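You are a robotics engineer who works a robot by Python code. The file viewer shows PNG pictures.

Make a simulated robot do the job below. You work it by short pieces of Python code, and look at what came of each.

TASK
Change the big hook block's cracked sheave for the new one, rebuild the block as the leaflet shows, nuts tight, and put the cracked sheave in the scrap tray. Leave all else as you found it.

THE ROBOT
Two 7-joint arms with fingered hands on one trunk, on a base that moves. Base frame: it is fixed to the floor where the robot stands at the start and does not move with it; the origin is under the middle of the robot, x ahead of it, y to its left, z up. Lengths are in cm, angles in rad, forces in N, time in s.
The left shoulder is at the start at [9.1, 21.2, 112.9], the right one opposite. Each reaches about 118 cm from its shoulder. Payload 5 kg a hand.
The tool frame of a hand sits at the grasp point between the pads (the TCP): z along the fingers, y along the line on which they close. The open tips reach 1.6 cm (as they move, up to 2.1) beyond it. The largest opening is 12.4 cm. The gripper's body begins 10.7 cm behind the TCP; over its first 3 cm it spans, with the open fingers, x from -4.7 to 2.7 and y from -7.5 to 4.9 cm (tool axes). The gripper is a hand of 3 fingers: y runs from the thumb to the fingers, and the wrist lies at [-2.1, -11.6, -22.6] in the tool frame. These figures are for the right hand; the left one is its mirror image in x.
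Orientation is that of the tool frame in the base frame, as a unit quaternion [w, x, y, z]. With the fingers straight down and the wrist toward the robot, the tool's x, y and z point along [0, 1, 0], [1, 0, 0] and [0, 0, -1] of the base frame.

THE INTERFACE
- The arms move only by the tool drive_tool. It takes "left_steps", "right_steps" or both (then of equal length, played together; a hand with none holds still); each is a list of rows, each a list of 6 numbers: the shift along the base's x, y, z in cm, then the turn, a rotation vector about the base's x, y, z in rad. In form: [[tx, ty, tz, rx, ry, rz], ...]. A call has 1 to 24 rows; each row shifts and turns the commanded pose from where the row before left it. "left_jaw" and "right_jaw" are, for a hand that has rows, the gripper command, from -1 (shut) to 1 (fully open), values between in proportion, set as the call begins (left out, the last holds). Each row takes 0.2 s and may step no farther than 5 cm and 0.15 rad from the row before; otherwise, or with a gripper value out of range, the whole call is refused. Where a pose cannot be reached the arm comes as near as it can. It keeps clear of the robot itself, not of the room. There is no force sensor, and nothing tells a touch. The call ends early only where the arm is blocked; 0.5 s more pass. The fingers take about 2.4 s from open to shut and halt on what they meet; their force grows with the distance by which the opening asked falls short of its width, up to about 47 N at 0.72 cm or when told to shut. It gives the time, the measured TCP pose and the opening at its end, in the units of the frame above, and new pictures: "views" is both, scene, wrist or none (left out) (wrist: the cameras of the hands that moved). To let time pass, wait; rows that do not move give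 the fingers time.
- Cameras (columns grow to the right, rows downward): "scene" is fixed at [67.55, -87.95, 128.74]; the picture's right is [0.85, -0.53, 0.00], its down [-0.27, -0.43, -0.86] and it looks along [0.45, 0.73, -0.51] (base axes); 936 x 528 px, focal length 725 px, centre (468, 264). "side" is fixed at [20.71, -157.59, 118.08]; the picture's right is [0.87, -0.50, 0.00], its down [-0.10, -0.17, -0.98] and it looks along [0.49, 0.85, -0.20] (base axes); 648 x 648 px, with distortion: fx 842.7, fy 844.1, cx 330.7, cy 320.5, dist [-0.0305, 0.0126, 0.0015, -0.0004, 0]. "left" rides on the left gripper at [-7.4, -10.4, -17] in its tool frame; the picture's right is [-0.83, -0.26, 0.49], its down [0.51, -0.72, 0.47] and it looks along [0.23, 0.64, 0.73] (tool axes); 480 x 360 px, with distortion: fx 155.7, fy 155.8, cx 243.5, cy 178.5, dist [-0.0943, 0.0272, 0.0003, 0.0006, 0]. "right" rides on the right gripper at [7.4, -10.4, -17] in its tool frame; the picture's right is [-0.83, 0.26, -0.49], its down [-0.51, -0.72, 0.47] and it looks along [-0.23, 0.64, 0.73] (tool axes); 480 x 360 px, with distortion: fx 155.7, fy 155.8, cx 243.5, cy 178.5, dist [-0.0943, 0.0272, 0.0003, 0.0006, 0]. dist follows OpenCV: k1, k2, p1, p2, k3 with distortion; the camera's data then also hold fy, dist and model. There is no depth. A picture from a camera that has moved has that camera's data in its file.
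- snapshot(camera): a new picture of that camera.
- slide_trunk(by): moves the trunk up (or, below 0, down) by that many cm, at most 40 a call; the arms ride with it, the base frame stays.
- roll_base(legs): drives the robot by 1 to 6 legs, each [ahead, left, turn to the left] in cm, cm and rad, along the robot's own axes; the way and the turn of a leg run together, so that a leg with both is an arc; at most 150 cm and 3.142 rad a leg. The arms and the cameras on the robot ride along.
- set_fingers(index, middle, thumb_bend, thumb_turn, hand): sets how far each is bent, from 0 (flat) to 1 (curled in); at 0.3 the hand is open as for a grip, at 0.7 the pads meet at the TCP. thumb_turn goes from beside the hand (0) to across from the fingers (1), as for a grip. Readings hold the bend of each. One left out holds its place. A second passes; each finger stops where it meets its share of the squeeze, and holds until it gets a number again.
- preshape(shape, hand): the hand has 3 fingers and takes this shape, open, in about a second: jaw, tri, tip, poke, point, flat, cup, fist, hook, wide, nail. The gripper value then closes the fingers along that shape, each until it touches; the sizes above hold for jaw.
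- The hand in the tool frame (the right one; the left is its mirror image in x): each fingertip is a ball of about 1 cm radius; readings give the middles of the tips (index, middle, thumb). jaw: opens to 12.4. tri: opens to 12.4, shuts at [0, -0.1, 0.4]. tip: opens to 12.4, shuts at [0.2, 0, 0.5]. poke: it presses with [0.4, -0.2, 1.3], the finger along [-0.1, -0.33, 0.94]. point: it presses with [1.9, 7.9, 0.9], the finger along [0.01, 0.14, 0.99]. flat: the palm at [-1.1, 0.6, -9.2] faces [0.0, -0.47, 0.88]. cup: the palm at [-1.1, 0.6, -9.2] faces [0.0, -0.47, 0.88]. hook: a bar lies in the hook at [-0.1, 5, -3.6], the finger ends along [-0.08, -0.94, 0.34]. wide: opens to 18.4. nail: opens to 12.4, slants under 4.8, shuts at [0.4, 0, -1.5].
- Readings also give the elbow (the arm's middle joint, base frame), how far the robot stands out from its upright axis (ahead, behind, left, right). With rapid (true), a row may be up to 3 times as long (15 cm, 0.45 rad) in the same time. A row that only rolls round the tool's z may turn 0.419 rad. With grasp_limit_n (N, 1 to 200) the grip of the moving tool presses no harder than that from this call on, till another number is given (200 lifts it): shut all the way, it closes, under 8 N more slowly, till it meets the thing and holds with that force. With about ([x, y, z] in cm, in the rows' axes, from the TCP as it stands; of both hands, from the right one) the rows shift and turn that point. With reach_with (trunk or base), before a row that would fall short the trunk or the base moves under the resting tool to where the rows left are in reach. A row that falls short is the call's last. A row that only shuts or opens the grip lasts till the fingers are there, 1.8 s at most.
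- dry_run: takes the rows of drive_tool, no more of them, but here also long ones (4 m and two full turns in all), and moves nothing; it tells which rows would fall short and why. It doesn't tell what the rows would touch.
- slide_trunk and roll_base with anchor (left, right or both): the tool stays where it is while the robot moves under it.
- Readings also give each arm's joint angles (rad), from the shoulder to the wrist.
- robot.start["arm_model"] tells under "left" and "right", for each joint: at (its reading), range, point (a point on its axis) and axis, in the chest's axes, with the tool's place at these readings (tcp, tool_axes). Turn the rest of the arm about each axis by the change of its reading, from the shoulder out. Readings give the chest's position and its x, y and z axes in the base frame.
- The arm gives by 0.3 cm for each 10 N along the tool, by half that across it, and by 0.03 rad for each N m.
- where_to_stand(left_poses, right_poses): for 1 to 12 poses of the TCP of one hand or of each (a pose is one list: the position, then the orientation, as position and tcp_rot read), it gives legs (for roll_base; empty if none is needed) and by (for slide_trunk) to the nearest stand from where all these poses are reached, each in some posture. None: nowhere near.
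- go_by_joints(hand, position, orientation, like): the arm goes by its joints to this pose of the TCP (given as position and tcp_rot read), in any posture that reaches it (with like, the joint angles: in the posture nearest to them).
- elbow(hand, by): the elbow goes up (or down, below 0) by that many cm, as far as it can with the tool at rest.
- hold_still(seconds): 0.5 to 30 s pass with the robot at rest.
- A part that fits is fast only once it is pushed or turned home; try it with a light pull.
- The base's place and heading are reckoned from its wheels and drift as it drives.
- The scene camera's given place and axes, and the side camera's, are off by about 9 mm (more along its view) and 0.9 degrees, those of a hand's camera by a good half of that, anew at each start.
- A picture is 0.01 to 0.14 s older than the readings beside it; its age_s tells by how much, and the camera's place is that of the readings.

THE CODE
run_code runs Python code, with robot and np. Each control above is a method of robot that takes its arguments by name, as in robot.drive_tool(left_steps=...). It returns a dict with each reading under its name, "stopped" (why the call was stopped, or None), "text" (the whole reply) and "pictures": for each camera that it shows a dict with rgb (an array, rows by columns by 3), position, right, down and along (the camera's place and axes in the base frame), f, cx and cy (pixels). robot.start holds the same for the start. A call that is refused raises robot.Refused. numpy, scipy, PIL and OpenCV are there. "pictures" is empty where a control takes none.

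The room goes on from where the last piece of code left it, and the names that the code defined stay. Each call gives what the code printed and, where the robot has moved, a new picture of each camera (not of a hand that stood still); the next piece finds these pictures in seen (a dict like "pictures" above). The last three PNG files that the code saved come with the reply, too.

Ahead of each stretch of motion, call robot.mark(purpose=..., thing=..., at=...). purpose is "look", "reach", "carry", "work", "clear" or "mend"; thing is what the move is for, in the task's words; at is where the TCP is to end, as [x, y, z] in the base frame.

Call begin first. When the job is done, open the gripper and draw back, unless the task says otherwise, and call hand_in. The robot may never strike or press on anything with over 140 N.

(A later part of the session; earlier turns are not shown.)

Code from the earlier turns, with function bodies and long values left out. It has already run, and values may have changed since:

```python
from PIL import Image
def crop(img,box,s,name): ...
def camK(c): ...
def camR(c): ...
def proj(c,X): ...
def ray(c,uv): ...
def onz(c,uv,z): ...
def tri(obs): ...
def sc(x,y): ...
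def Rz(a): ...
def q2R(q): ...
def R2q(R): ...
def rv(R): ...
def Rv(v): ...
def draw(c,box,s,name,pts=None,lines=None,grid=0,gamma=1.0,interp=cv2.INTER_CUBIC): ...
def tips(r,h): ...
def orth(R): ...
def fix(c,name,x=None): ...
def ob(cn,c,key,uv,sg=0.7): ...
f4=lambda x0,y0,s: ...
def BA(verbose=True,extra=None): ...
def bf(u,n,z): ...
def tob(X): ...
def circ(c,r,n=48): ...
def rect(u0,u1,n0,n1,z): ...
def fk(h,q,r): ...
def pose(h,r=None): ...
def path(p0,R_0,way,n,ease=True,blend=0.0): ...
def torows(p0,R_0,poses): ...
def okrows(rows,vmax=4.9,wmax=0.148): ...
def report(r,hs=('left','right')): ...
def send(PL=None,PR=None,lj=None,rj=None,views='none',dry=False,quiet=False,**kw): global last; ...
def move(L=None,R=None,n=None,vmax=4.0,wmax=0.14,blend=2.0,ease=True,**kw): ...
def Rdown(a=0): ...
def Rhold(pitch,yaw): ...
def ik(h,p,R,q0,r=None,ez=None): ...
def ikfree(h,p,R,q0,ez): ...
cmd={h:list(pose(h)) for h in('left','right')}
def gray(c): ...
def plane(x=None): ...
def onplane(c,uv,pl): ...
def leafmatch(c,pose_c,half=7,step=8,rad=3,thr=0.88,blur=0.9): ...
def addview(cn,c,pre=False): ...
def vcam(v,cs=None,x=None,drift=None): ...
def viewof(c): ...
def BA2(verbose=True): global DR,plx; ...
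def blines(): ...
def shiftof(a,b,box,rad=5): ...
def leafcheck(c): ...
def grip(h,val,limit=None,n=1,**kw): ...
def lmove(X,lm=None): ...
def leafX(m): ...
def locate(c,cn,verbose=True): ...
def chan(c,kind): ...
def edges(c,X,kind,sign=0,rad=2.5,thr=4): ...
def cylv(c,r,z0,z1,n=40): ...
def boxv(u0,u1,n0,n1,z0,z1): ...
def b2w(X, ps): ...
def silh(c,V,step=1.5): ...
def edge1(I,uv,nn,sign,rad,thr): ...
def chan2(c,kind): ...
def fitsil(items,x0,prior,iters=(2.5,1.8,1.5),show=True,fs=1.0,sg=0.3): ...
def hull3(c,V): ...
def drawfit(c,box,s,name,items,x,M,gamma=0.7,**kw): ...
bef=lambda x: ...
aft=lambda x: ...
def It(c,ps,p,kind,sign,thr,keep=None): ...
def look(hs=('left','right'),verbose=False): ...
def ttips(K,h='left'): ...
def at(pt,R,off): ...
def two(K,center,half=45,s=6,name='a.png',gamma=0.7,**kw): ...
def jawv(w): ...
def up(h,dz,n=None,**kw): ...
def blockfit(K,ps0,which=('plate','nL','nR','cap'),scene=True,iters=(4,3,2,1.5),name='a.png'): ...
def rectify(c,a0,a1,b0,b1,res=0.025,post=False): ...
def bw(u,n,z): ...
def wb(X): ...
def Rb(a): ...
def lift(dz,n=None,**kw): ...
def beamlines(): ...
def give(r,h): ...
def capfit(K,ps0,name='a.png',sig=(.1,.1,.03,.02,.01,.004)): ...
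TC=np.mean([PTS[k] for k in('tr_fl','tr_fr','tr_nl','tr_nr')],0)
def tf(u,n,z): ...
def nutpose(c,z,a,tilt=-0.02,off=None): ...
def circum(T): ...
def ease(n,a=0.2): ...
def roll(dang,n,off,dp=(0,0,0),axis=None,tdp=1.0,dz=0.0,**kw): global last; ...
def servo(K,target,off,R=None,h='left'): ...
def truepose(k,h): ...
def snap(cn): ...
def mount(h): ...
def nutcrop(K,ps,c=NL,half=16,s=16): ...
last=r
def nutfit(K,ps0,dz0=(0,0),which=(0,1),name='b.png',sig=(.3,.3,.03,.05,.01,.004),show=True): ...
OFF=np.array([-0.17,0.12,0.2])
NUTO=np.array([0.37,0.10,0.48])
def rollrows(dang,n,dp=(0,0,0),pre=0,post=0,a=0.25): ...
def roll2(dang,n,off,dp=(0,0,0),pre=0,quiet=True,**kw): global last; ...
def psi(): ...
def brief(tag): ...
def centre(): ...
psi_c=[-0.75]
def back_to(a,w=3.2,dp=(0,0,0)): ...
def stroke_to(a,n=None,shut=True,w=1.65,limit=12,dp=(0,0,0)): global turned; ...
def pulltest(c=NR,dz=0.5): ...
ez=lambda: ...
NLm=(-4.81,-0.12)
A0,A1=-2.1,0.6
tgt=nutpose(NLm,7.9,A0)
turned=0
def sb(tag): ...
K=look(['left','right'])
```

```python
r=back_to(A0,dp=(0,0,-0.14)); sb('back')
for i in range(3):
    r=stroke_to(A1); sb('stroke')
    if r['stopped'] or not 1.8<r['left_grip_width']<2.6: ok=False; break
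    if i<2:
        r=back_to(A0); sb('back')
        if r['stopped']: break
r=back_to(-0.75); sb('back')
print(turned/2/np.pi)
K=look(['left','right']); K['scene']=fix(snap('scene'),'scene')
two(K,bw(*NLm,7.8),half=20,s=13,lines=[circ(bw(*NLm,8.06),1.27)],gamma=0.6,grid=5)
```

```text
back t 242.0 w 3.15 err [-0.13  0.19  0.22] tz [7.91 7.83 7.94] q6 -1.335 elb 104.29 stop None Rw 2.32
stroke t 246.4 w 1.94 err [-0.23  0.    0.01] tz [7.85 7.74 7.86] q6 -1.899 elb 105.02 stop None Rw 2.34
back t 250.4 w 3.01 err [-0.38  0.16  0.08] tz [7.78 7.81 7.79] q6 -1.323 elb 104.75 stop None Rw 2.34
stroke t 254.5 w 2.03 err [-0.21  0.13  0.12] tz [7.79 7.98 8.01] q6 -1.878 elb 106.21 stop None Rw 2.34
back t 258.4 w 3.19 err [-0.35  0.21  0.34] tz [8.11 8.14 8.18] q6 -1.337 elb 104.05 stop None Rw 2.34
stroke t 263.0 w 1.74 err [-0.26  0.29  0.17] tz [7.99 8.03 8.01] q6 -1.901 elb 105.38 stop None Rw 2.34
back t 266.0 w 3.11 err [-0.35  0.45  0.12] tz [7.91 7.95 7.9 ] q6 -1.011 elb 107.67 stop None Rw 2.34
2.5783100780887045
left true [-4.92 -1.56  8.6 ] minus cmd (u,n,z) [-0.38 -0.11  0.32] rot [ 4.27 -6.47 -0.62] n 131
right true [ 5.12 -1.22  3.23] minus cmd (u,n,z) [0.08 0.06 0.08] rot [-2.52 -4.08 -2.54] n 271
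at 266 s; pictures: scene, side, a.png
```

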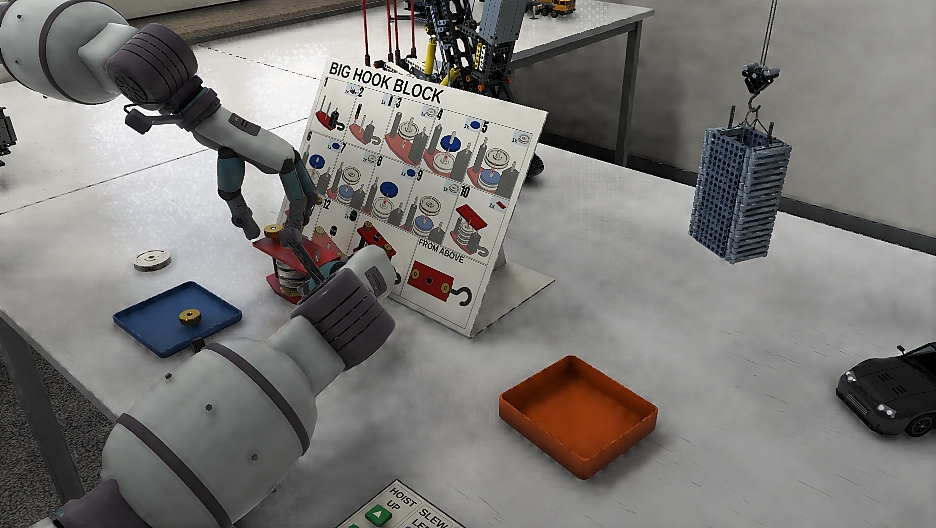

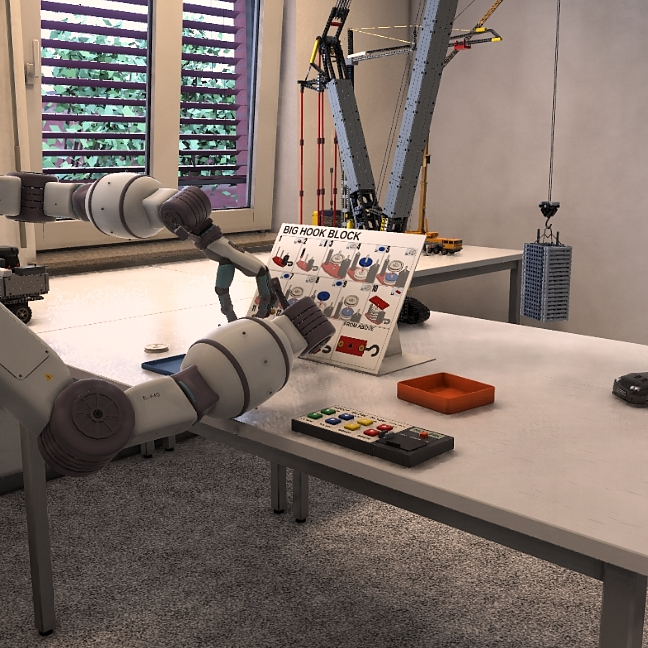

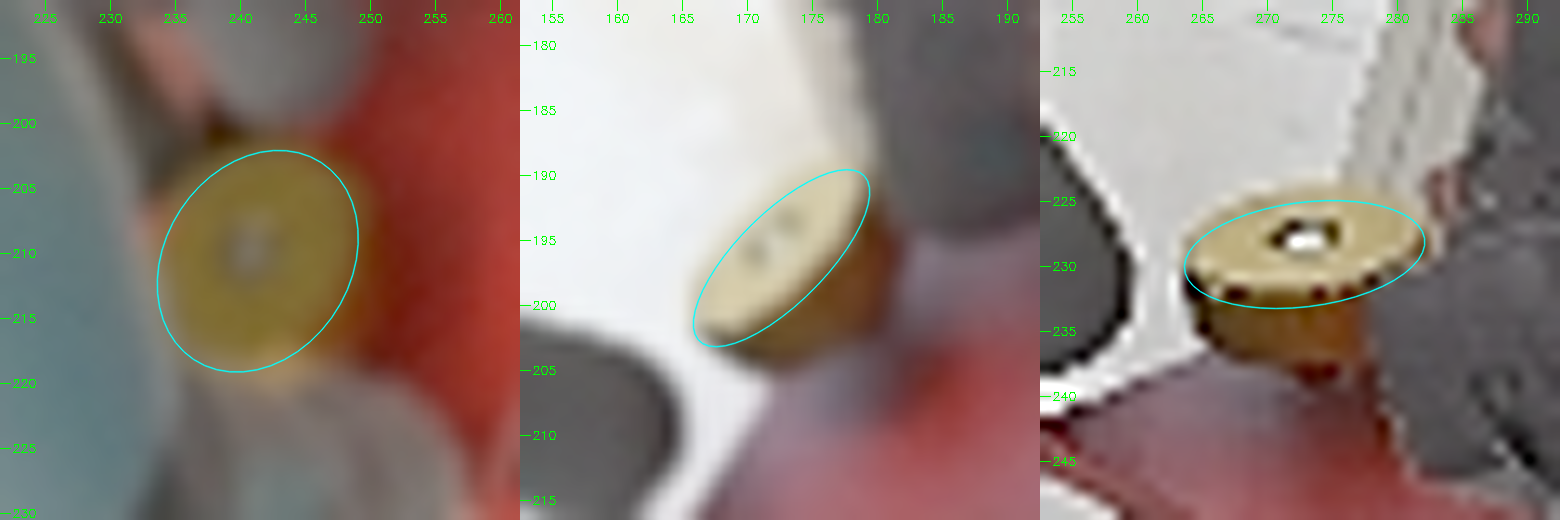

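```python
r=back_to(A0); sb('back')
for i in range(3):
    r=stroke_to(A1); sb('stroke')
    if r['stopped'] or not 1.6<r['left_grip_width']<2.6: ok=False; break
    r=back_to(A0); sb('back')
    if r['stopped']: break
r=stroke_to(-0.75); sb('stroke')
print(turned/2/np.pi)
K=look(['left','right']); K['scene']=fix(snap('scene'),'scene')
two(K,bw(*NLm,7.8),half=20,s=13,lines=[circ(bw(*NLm,8.06),1.27),circ(bw(*NLm,8.53),1.27)],gamma=0.6,grid=5)
```

```text
back t 267.9 w 3.11 err [-0.24  0.31  0.08] tz [7.86 7.92 7.86] q6 -1.326 elb 104.66 stop None Rw 2.34
stroke t 272.2 w 1.85 err [-0.18  0.23  0.2 ] tz [8.13 8.04 8.13] q6 -1.876 elb 106.58 stop None Rw 2.34
back t 276.2 w 3.2 err [-0.26  0.3   0.19] tz [8.08 8.03 8.06] q6 -1.342 elb 104.17 stop None Rw 2.33
stroke t 280.8 w 2.0 err [-0.34  0.19  0.17] tz [8.21 8.15 8.24] q6 -1.881 elb 106.09 stop None Rw 2.33
back t 284.6 w 3.28 err [-0.41  0.4   0.12] tz [7.96 7.98 8.1 ] q6 -1.346 elb 104.22 stop None Rw 2.34
stroke t 289.1 w 1.88 err [-0.28  0.18  0.23] tz [8.23 8.24 8.37] q6 -1.888 elb 106.18 stop None Rw 2.34
back t 292.9 w 3.37 err [-0.29  0.43  0.37] tz [8.42 8.36 8.4 ] q6 -1.349 elb 103.68 stop None Rw 2.34
stroke t 296.3 w 1.93 err [-0.2   0.17  0.12] tz [8.21 8.11 8.19] q6 -1.031 elb 106.8 stop None Rw 2.39
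4.082324290307115
left true [-4.88 -1.6   8.85] minus cmd (u,n,z) [-0.34 -0.16  0.39] rot [ 0.65 -1.99  1.42] n 133
right true [ 5.11 -1.2   3.21] minus cmd (u,n,z) [0.06 0.08 0.07] rot [-2.76 -2.51 -4.25] n 275
at 296 s; pictures: scene, left, side, a.png
```

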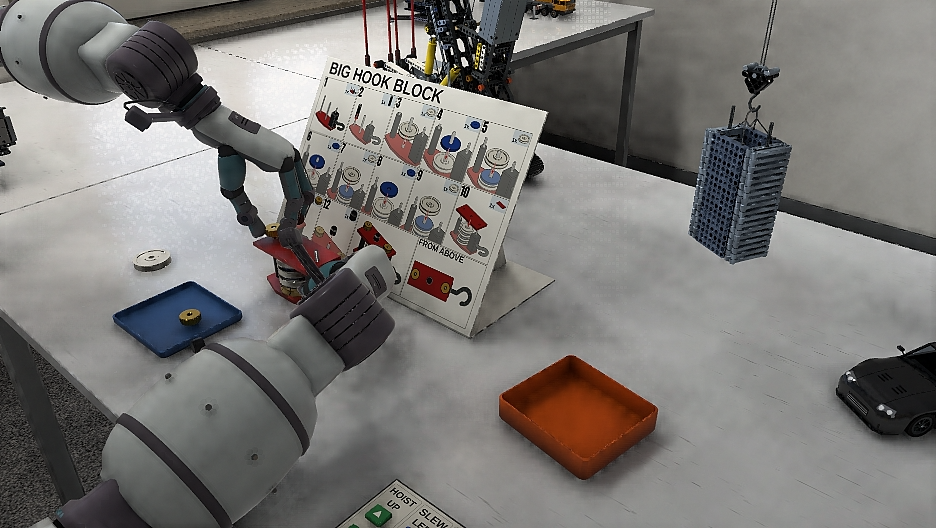

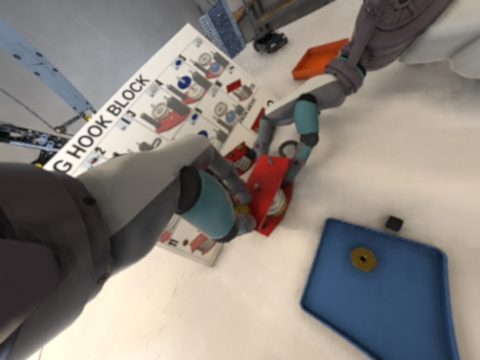

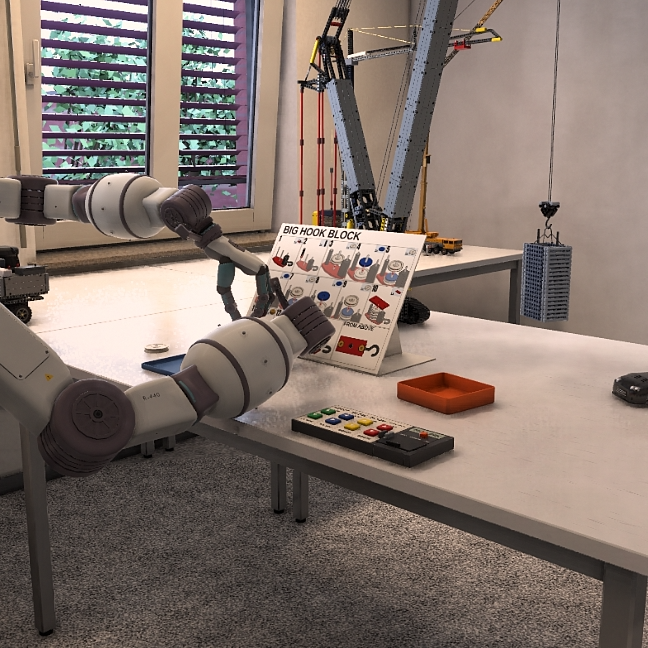

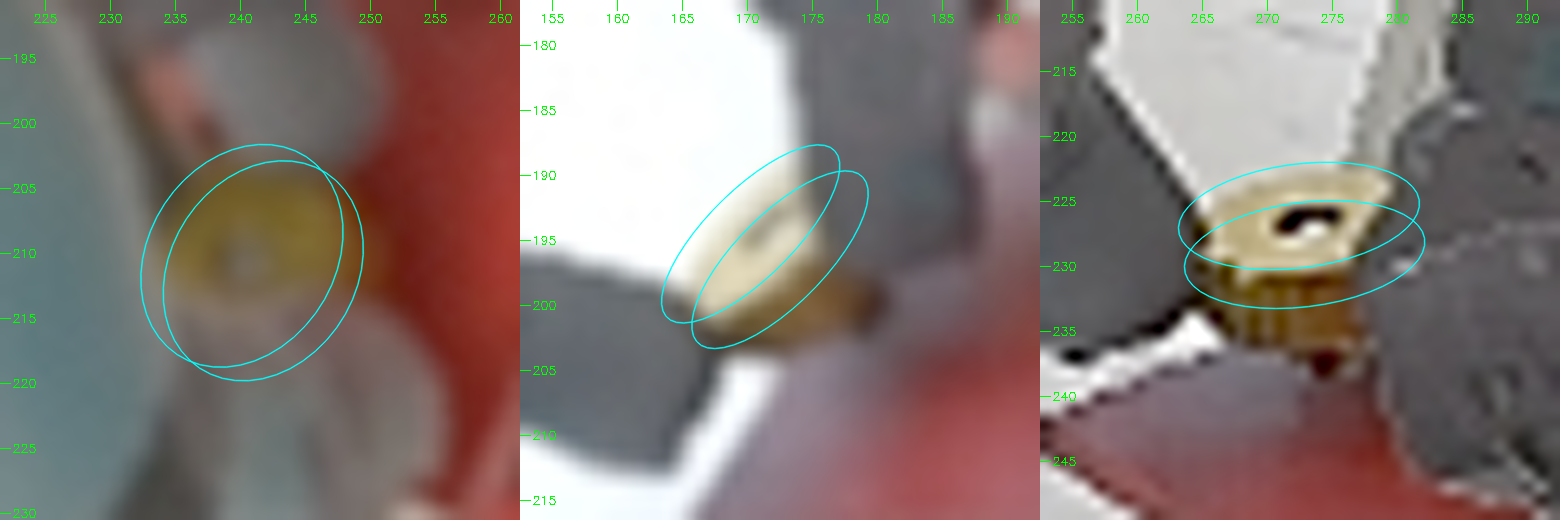

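```python
nutLfree=[x.copy() for x in cmd['left']]
Ka,Kb=pulltest(NLm,0.5)
```

```text
right true [ 5.11 -1.2   3.21] minus cmd (u,n,z) [0.07 0.08 0.07] rot [-2.77 -2.52 -4.26] n 274
right true [ 5.09 -1.19  3.21] minus cmd (u,n,z) [0.05 0.09 0.06] rot [-2.57 -2.74 -3.21] n 273
turns 4.08 give 0.12 -0.01 w 1.93
at 297 s; pictures: scene, left, side, a.png
```

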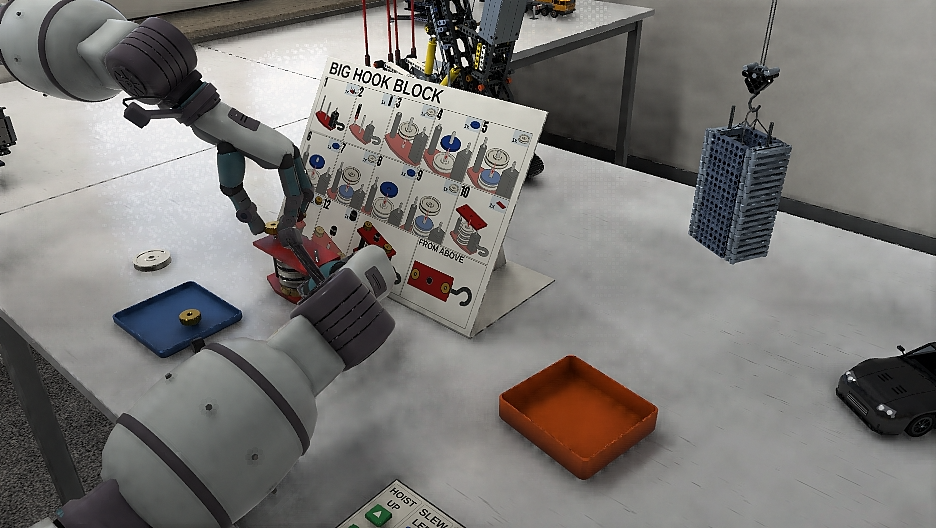

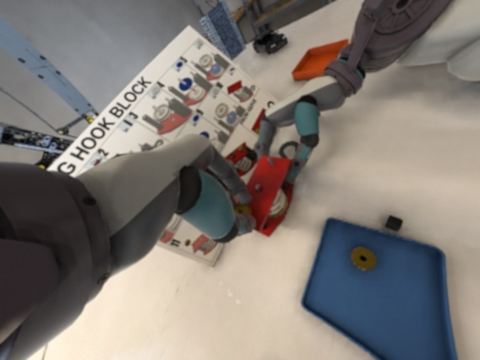

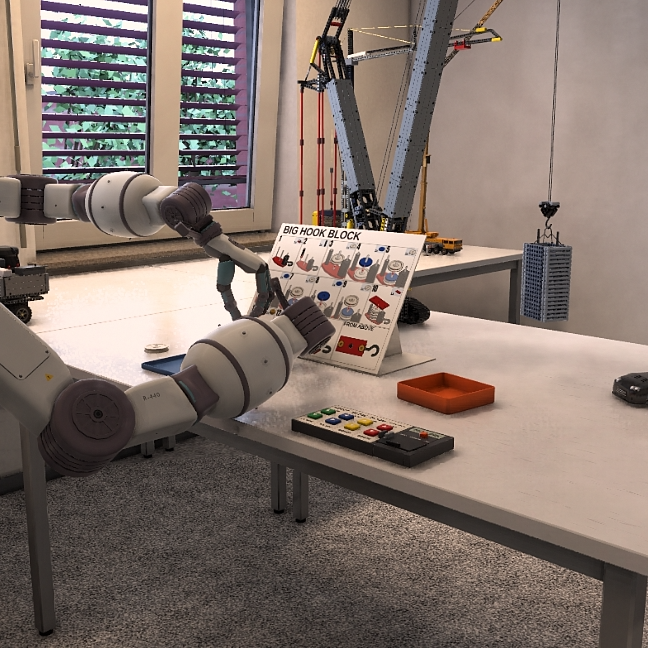

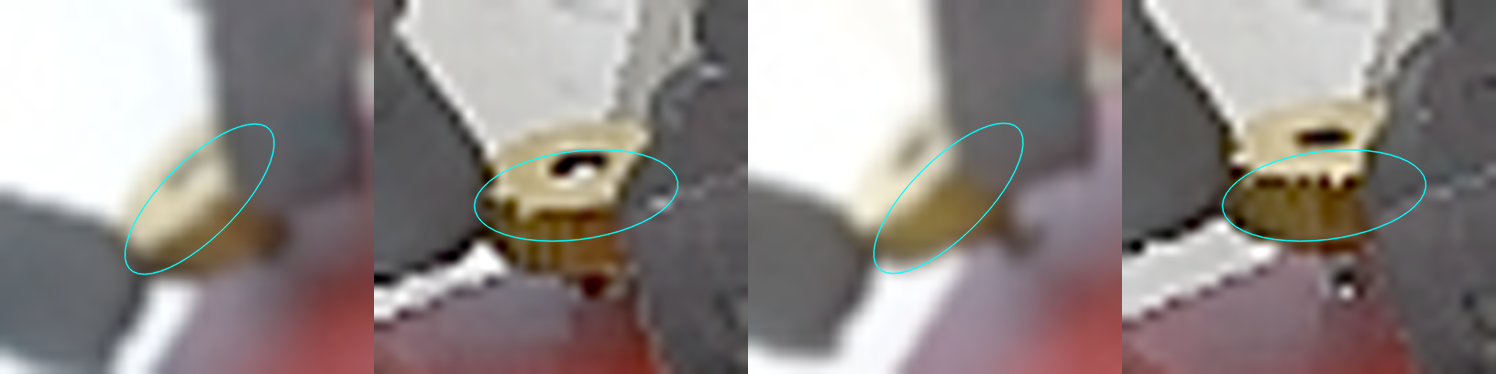

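```python
K=look(['left']); K['scene']=fix(snap('scene'),'scene')
nR_tray=np.array([78.1,-1.4,76.75])
TCs=TC.copy() if hasattr(TC,'copy') else TC
rim=[np.array([tf(a*6.25,b*5.7,1.0) for a,b in((1,1),(1,-1),(-1,-1),(-1,1),(1,1))])]
a=two(K,nR_tray,half=20,s=13,lines=[circ(nR_tray,1.27)],grid=5,name='a.png')
b=two(K,tf(0,0,0.5),half=90,s=4,lines=rim,grid=20,name='b.png')
```

```text
left true [-4.94 -1.57  9.23] minus cmd (u,n,z) [-0.4  -0.13  0.27] rot [ 3.53 -2.96 -1.27] n 132
at 297 s; pictures: a.png, b.png
```

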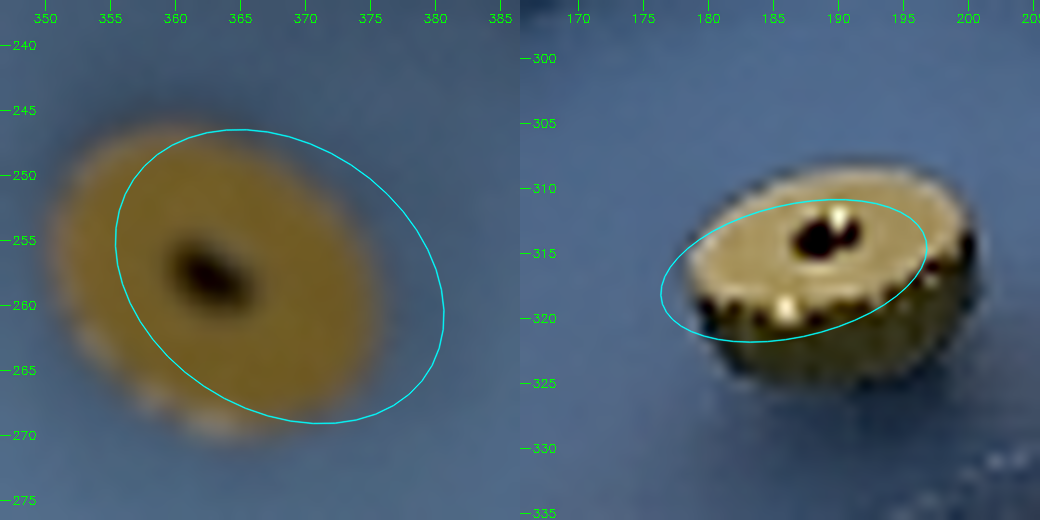

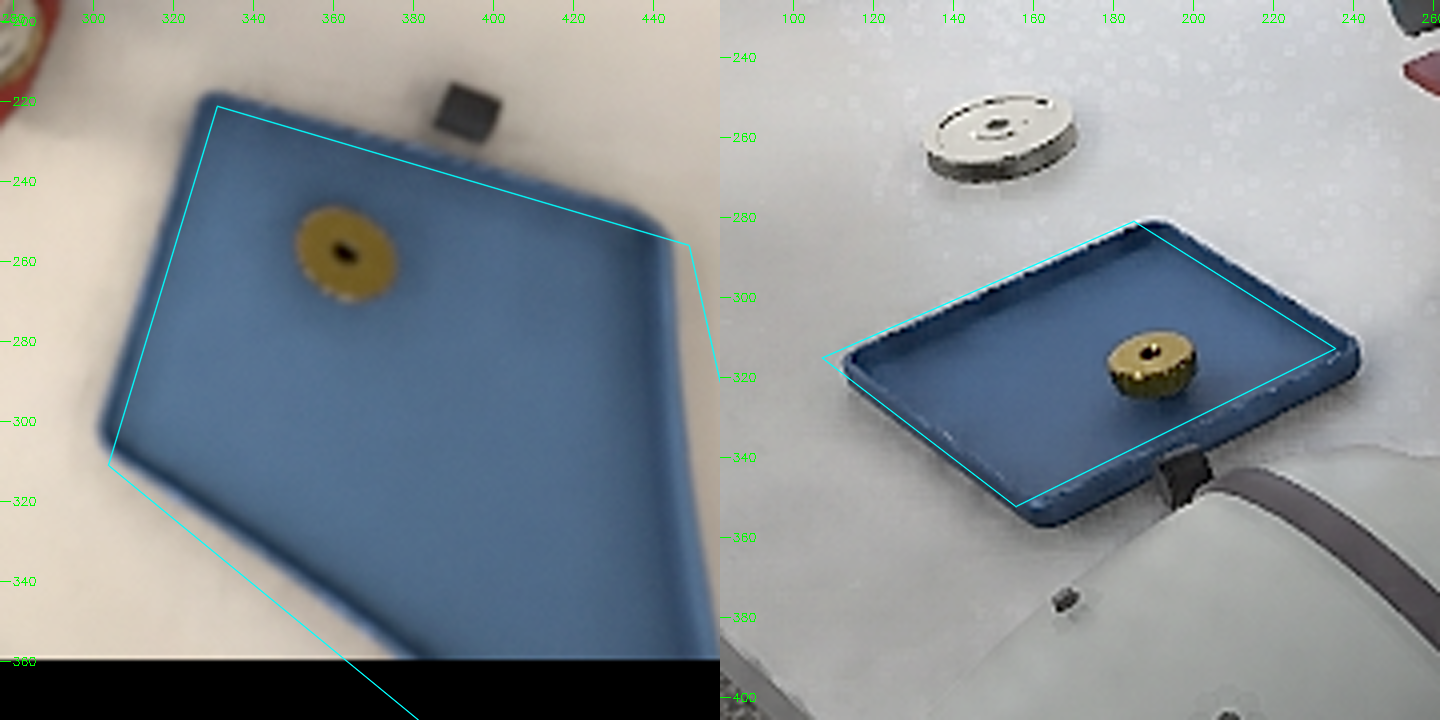

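```python
nR_tray,res=tri([(K['left'],np.array([362.8,258.0])),(K['scene'],np.array([189.2,313.7]))]); print(nR_tray,res)
TC=np.array(TC,float)+np.array([0.55,-0.4]+[0]*(len(TC)-2))
Rn=cmd['left'][1].copy(); p0=cmd['left'][0].copy()
trL=at(tf(-2.2,0.6,0),Rn,NUTO); trL[2]=76.86
robot.mark(purpose='carry',thing='second nut',at=[float(v) for v in trL])
r=send(PL=[(p0+[0,0,z],Rn) for z in (0.3,0.7,1.2,1.8)],quiet=True)
nutLoff=[x.copy() for x in cmd['left']]
KnL_off=look(['left','right']); KnL_off['scene']=fix(snap('scene'),'scene')
two(KnL_off,bw(*NLm,9),half=24,s=11,gamma=0.6,grid=5,name='b.png')
print(last['left_grip_width'])
if 1.7<last['left_grip_width']<2.3:
    p0=cmd['left'][0].copy()
    way=[(p0+[-3,0,0.6],Rn),(np.r_[trL[:2]+[1.0,0.1],84.0],Rn),(np.r_[trL[:2],79.5],Rn),(trL,Rn)]
    r=move(L=way,n=12,blend=2.0)
    K=look(['left']); K['scene']=fix(snap('scene'),'scene')
    p,R=K['left']['tp']; c=p+R@NUTO; print(c, ttips(K))
    two(K,c,half=25,s=14,lines=[circ([c[0],c[1],nR_tray[2]],1.27)])
```

```text
[78.49 -1.01 76.78] [array([-0.3, -0.3]), array([-0.3,  0.1])]
left true [-4.88 -1.49 11.11] minus cmd (u,n,z) [-0.34 -0.05  0.35] rot [ 2.68 -3.86 -1.46] n 108
right true [ 5.11 -1.19  3.2 ] minus cmd (u,n,z) [0.07 0.09 0.06] rot [-2.77 -2.5  -2.87] n 275
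1.93
t 301.1 stopped None
left pos [76.64  3.19 77.15] blk [ -8.85 -16.62   2.  ] err [-0.2   0.35  0.29] rot err(mrad) [ 0.78  0.77 -2.08] w 1.87 
   tips [[-0.94, 1.81, 0.38], [1.5, 1.75, 0.44], [-0.03, -2.04, 0.31]] bend [0.65, 0.64, 0.64, 1.0] elb [53.99, 52.66, 103.06] q [1.887, 0.791, -1.567, 2.133, 0.75, -1.115, 1.03]
left true [ -8.83 -16.61   2.1 ] minus cmd (u,n,z) [-0.37 -0.08  0.39] rot [ 3.33 -2.53 -0.68] n 154
[76.91  3.45 76.77] [[77.85  1.51 76.9 ]
 [78.89  3.72 76.83]
 [74.82  4.06 76.91]]
at 301 s; pictures: scene, left, side, b.png, a.png
```

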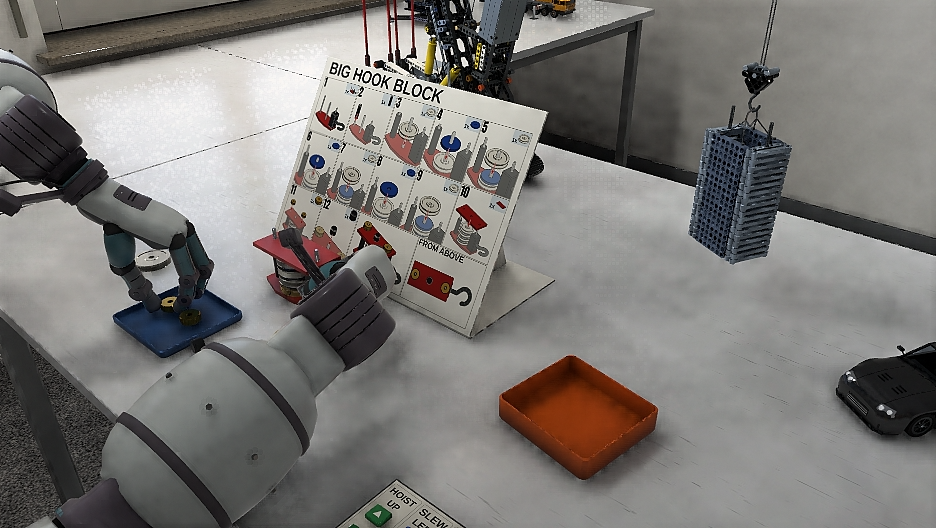

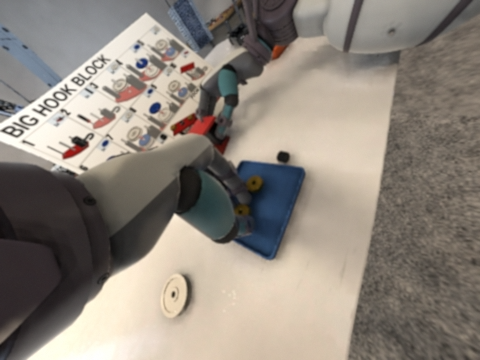

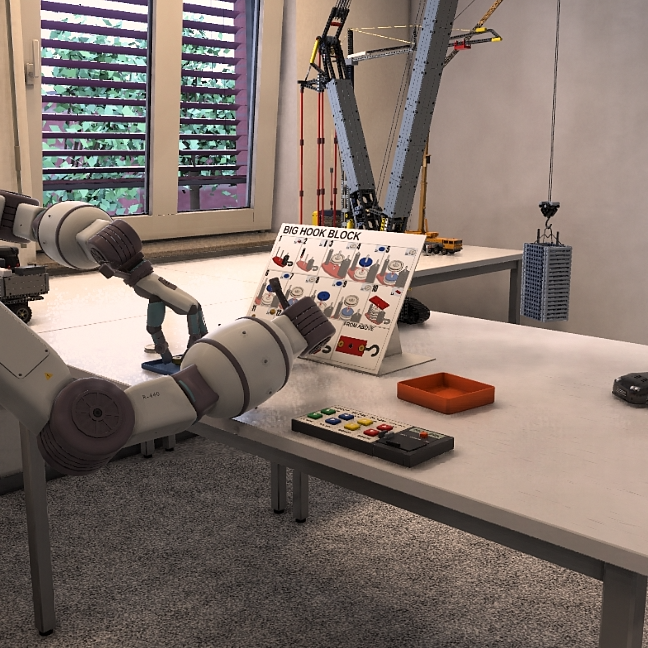

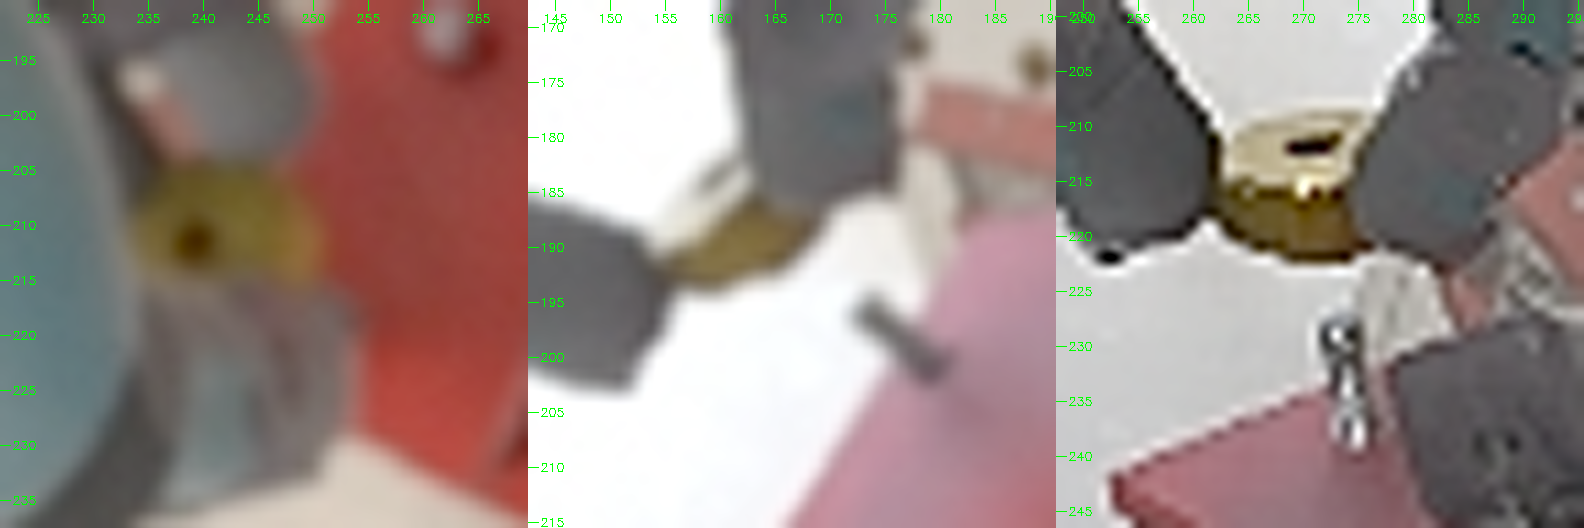

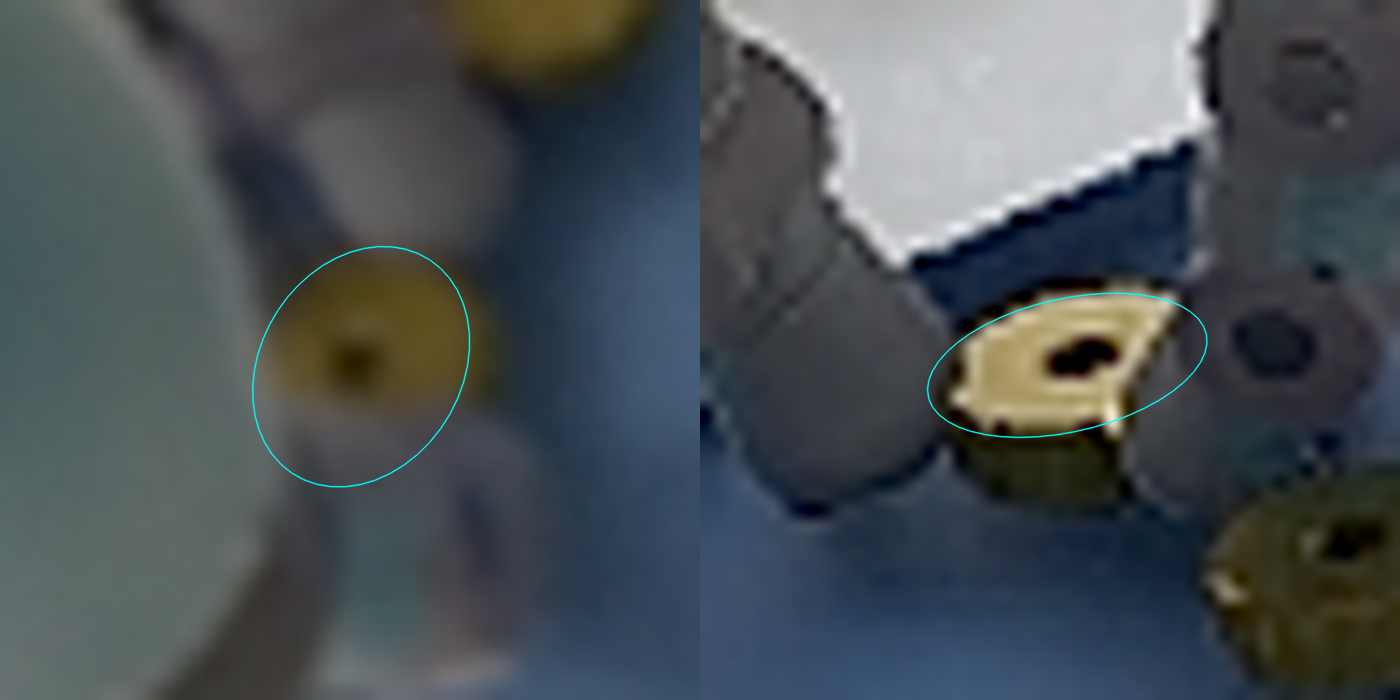

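```python
robot.mark(purpose='clear',thing='second nut',at=[float(v) for v in cmd['left'][0]+[0,0,2]])
r=grip('left',jawv(2.9),n=2,quiet=True); brief('open')
trL_cmd=[x.copy() for x in cmd['left']]
p0,Rn=cmd['left']
r=send(PL=[(p0+[0,0,0.4],Rn),(p0+[0,0,1.1],Rn),(p0+[0,0,2.2],Rn)],quiet=True)
PLO=np.array([0.2,0.0,0.45])
Rp=Rb(0)@Rv([-0.02,0,0])
hov=(at(bw(0.1,0,9.2),Rp,PLO)-OFF,Rp)
robot.mark(purpose='reach',thing='top plate',at=[float(v) for v in hov[0]])
way=[(p0+[0,0,6],Rn),(np.r_[0.35*p0[:2]+0.65*hov[0][:2],87.3],Rb(-0.2)),(hov[0]+[0,0,1.4],hov[1]),hov]
r=move(L=way,n=12,blend=2.0,lj=jawv(7.4))
psi_c[0]=0
K=look(); K['scene']=fix(snap('scene'),'scene')
two(K,bw(0,0,6.7),half=52,s=5,gamma=0.6,grid=10,name='b.png')
```

```text
open t 302.5 w 2.8 err [-0.23  0.21  0.28] tips [[-0.88, 2.4, 0.5], [1.51, 2.48, 0.49], [0.02, -2.52, 0.31]] z [1.46 1.45 1.53] q6 -1.115 elb 102.94
t 306.3 stopped None
left pos [93.93 -0.56 84.68] blk [-0.06 -1.26  9.53] err [-0.29  0.39  0.11] rot err(mrad) [-0.65 -2.16 -2.95] w 7.05 
   tips [[-0.91, 4.6, 0.47], [1.4, 4.66, 0.38], [0.14, -4.78, 0.35]] bend [0.47, 0.47, 0.48, 1.0] elb [63.33, 38.19, 106.59] q [2.028, 0.438, -1.501, 1.667, 0.784, -1.553, 1.501]
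left true [-0.   -1.15  9.7 ] minus cmd (u,n,z) [-0.4  -0.04  0.28] rot [-0.19 -1.89 -1.33] n 258
right true [ 5.13 -1.2   3.19] minus cmd (u,n,z) [0.09 0.09 0.05] rot [-1.44 -5.87 -2.19] n 241
at 306 s; pictures: scene, left, side, b.png
```

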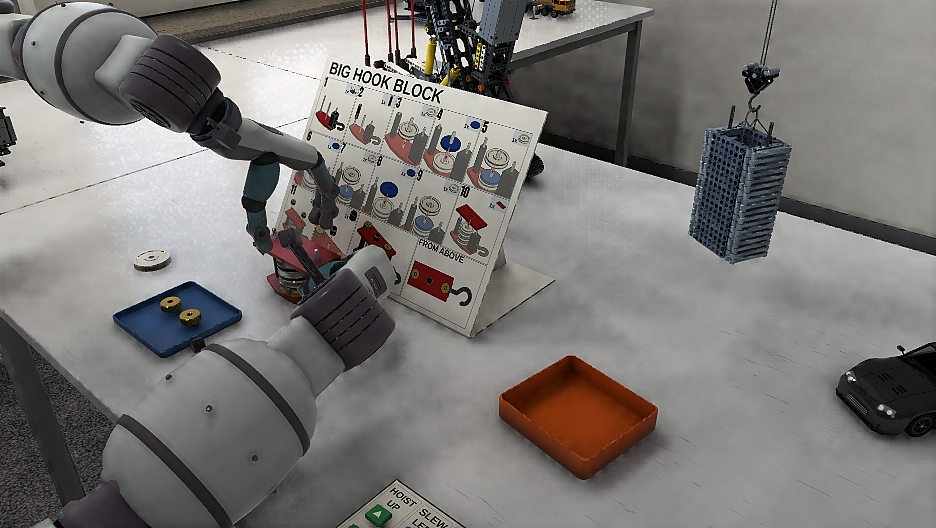

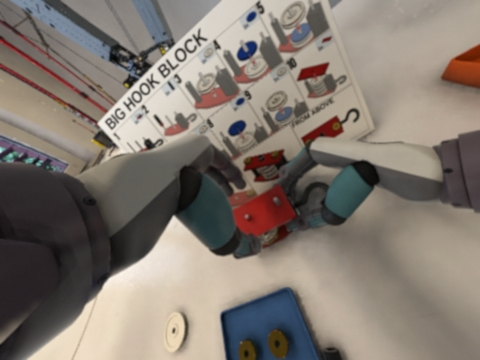

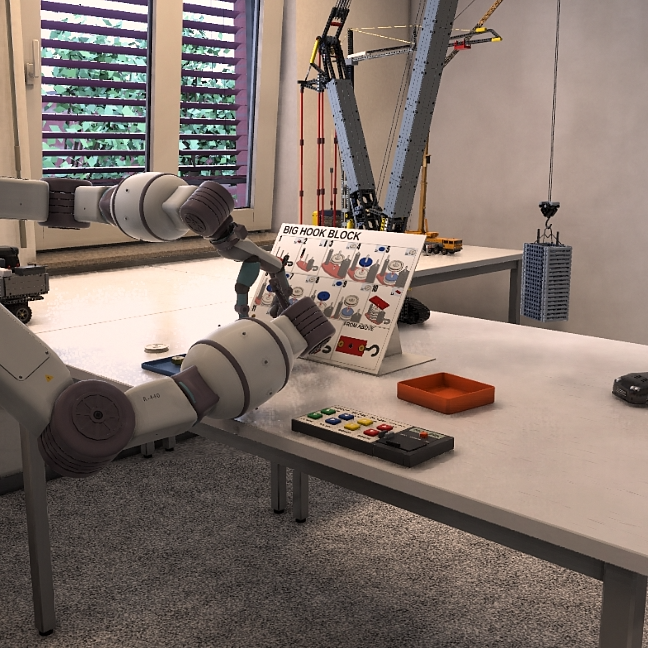

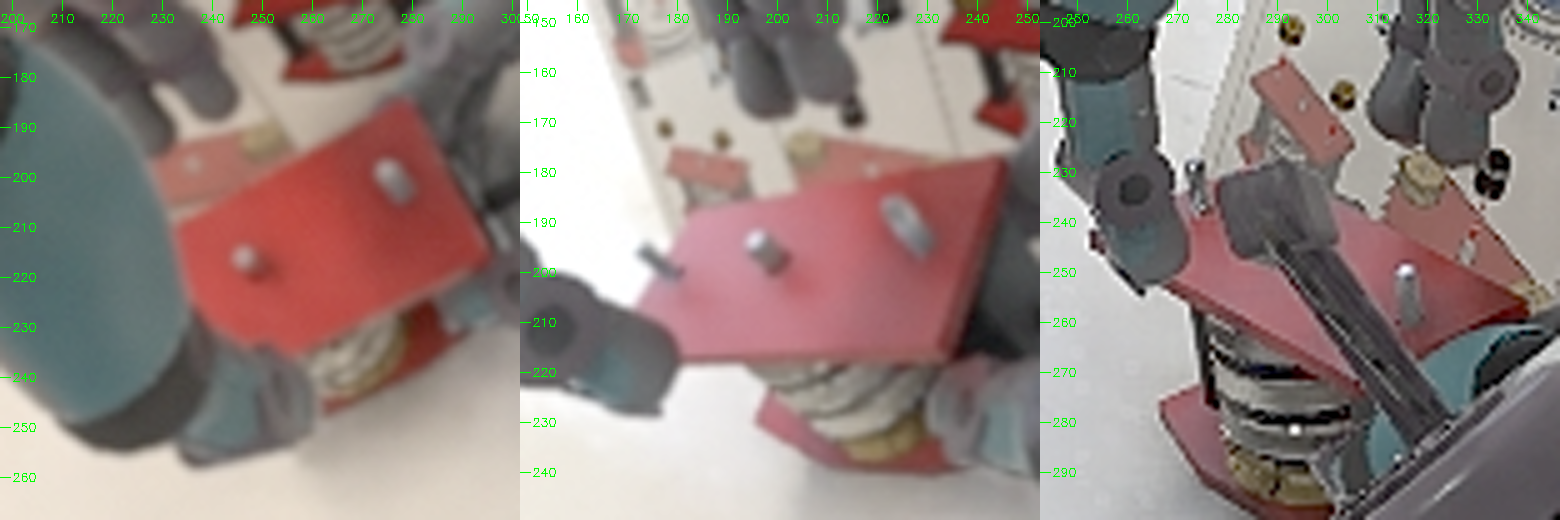

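```python
pins={'L':(-4.77,0,8.3),'A':(-0.23,0,7.75),'R':(4.77,0,8.3)}
def pinview(K,s=16,half=12,name='a.png',which='LAR',zb=6.7,gamma=0.7):
    rows=[]
    for k in which:
        u,n,z=pins[k]
        rows.append(two(K,bw(u,n,z-0.6),half=half,s=s,gamma=gamma,grid=4,name=None,pts=np.array([bw(u,n,z),bw(u,n,zb)])))
    Image.fromarray(np.vstack(rows)).save(name)
pinview(K)
Kplate0=K
```

```text
at 306 s; pictures: a.png
```

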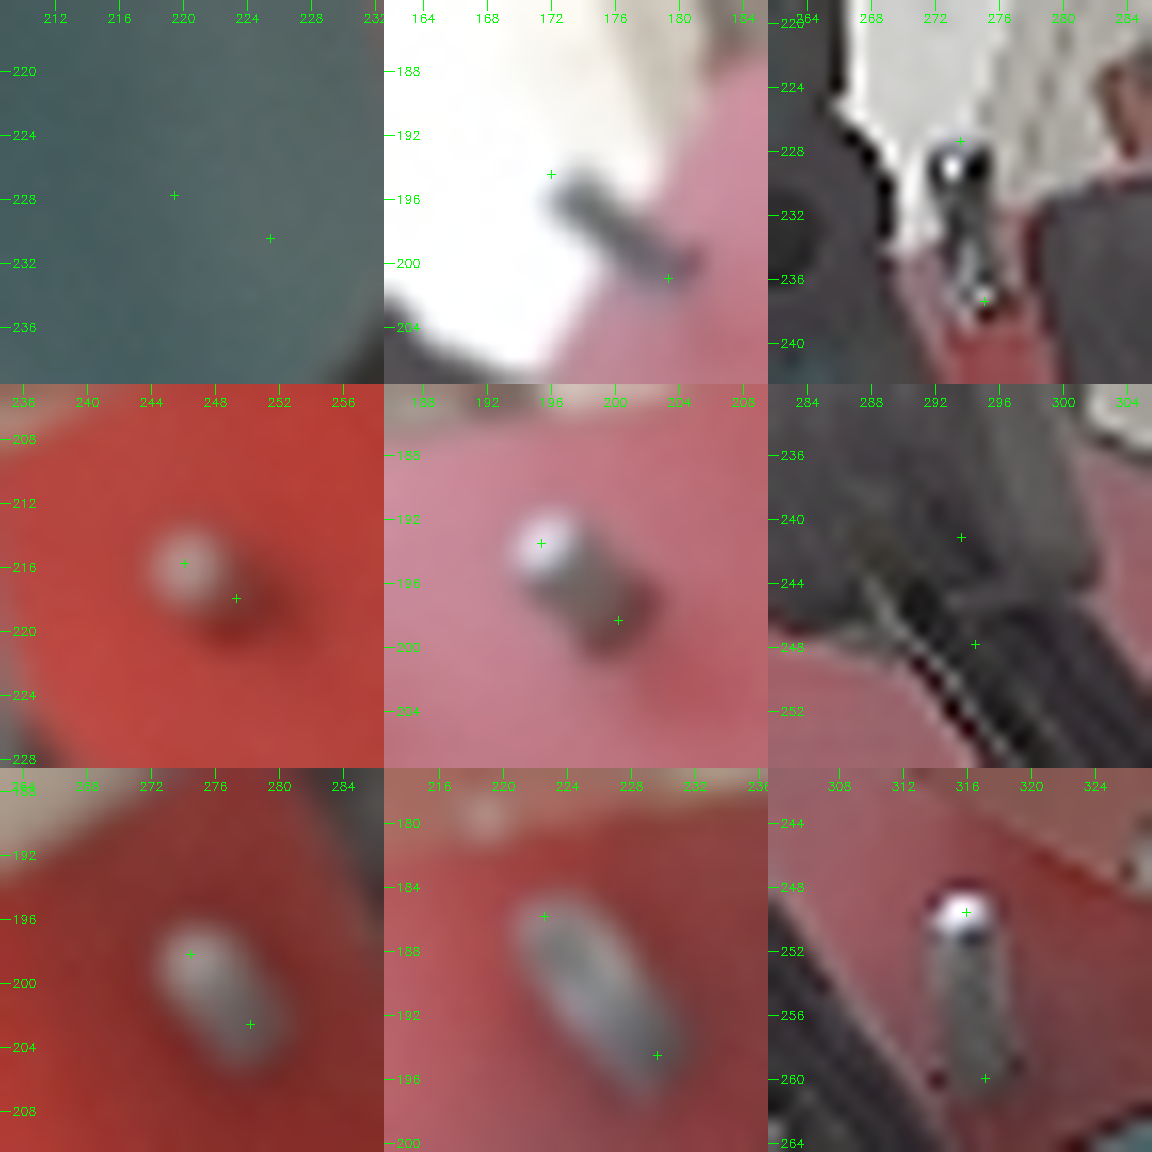

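```python
def T3(K,**uv):
    X,res=tri([(K[h],np.array(v,float)) for h,v in uv.items()]); print(np.round(X,2),'blk',np.round(wb(X),2),[r.tolist() for r in res]); return X
XL=T3(K,right=(173.6,195.8),scene=(273.5,229.0))
XA=T3(K,left=(246.2,216.0),right=(195.9,194.0))
XR=T3(K,left=(274.8,198.8),right=(223.2,187.1),scene=(315.7,250.2))
bL=T3(K,right=(179.2,200.3),scene=(274.7,238.0))
bA=T3(K,left=(249.5,218.5),right=(200.0,198.4))
bR=T3(K,left=(278.0,203.4),right=(229.0,195.0),scene=(316.6,259.6))
d=XR-XL; print(np.linalg.norm(d),np.arctan2(d[0],-d[1]))
print(wb(ttips(K)))
```

```text
[92.79  4.86 82.77] blk [-5.5   0.39  7.61] [[-0.0, -0.1], [-0.1, 0.1]]
[93.91 -0.27 82.74] blk [-0.27  0.03  7.61] [[-0.0, -0.0], [-0.0, 0.0]]
[95.25 -5.12 83.26] blk [ 4.77 -0.04  8.17] [[0.0, 0.0], [-0.2, -0.3], [0.0, 0.3]]
[92.76  4.69 81.53] blk [-5.34  0.32  6.37] [[0.3, 0.5], [0.1, -0.7]]
[93.82 -0.34 81.85] blk [-0.21 -0.08  6.72] [[-0.0, -0.2], [-0.1, 0.2]]
[95.2  -5.07 81.81] blk [ 4.71 -0.07  6.72] [[-0.0, -0.3], [-0.1, -0.1], [-0.2, 0.3]]
10.294321036265558 0.2417541263572524
[[ 0.98  4.68  9.36]
 [-1.33  4.74  9.45]
 [-0.08 -4.7   9.27]]
at 306 s; pictures: none, as the robot has not moved
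```

```python
tgt=servo(K,bw(0.1,-0.03,6.45),PLO)
robot.mark(purpose='reach',thing='top plate',at=[float(v) for v in tgt[0]])
r=move(L=[tgt],n=5,quiet=True); brief('down')
K=look(); print(wb(ttips(K)))
r=grip('left',jawv(5.0),limit=12,n=3,quiet=True); brief('grip')
K=look(); K['scene']=fix(snap('scene'),'scene'); print(wb(ttips(K)))
two(K,bw(0,0,6.7),half=52,s=5,gamma=0.6,grid=10,name='b.png',pts=ttips(K))
pinview(K)
```

```text
down t 307.7 w 7.05 err [-0.23  0.29  0.2 ] tips [[-0.91, 4.6, 0.47], [1.4, 4.66, 0.38], [0.14, -4.78, 0.35]] z [6.45 6.54 6.36] q6 -1.525 elb 105.71
left true [ 0.24 -1.32  6.92] minus cmd (u,n,z) [-0.36 -0.09  0.33] rot [ 0.16 -3.08 -2.22] n 270
right true [ 5.13 -1.2   3.2 ] minus cmd (u,n,z) [0.09 0.09 0.06] rot [-1.08 -5.69 -2.07] n 248
[[ 1.25  4.52  6.58]
 [-1.05  4.58  6.67]
 [ 0.18 -4.86  6.49]]
grip t 309.3 w 5.31 err [-0.23  0.3   0.2 ] tips [[-0.81, 3.55, 0.52], [1.49, 3.6, 0.4], [0.1, -3.78, 0.35]] z [6.38 6.5  6.38] q6 -1.525 elb 105.71
left true [ 0.23 -1.31  6.92] minus cmd (u,n,z) [-0.38 -0.09  0.33] rot [-0.1  -3.43 -2.57] n 269
right true [ 5.12 -1.2   3.2 ] minus cmd (u,n,z) [0.08 0.08 0.05] rot [-1.27 -5.87 -1.86] n 249
[[ 1.14  3.48  6.51]
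 [-1.16  3.53  6.63]
 [ 0.21 -3.85  6.51]]
at 309 s; pictures: scene, left, side, b.png, a.png
```

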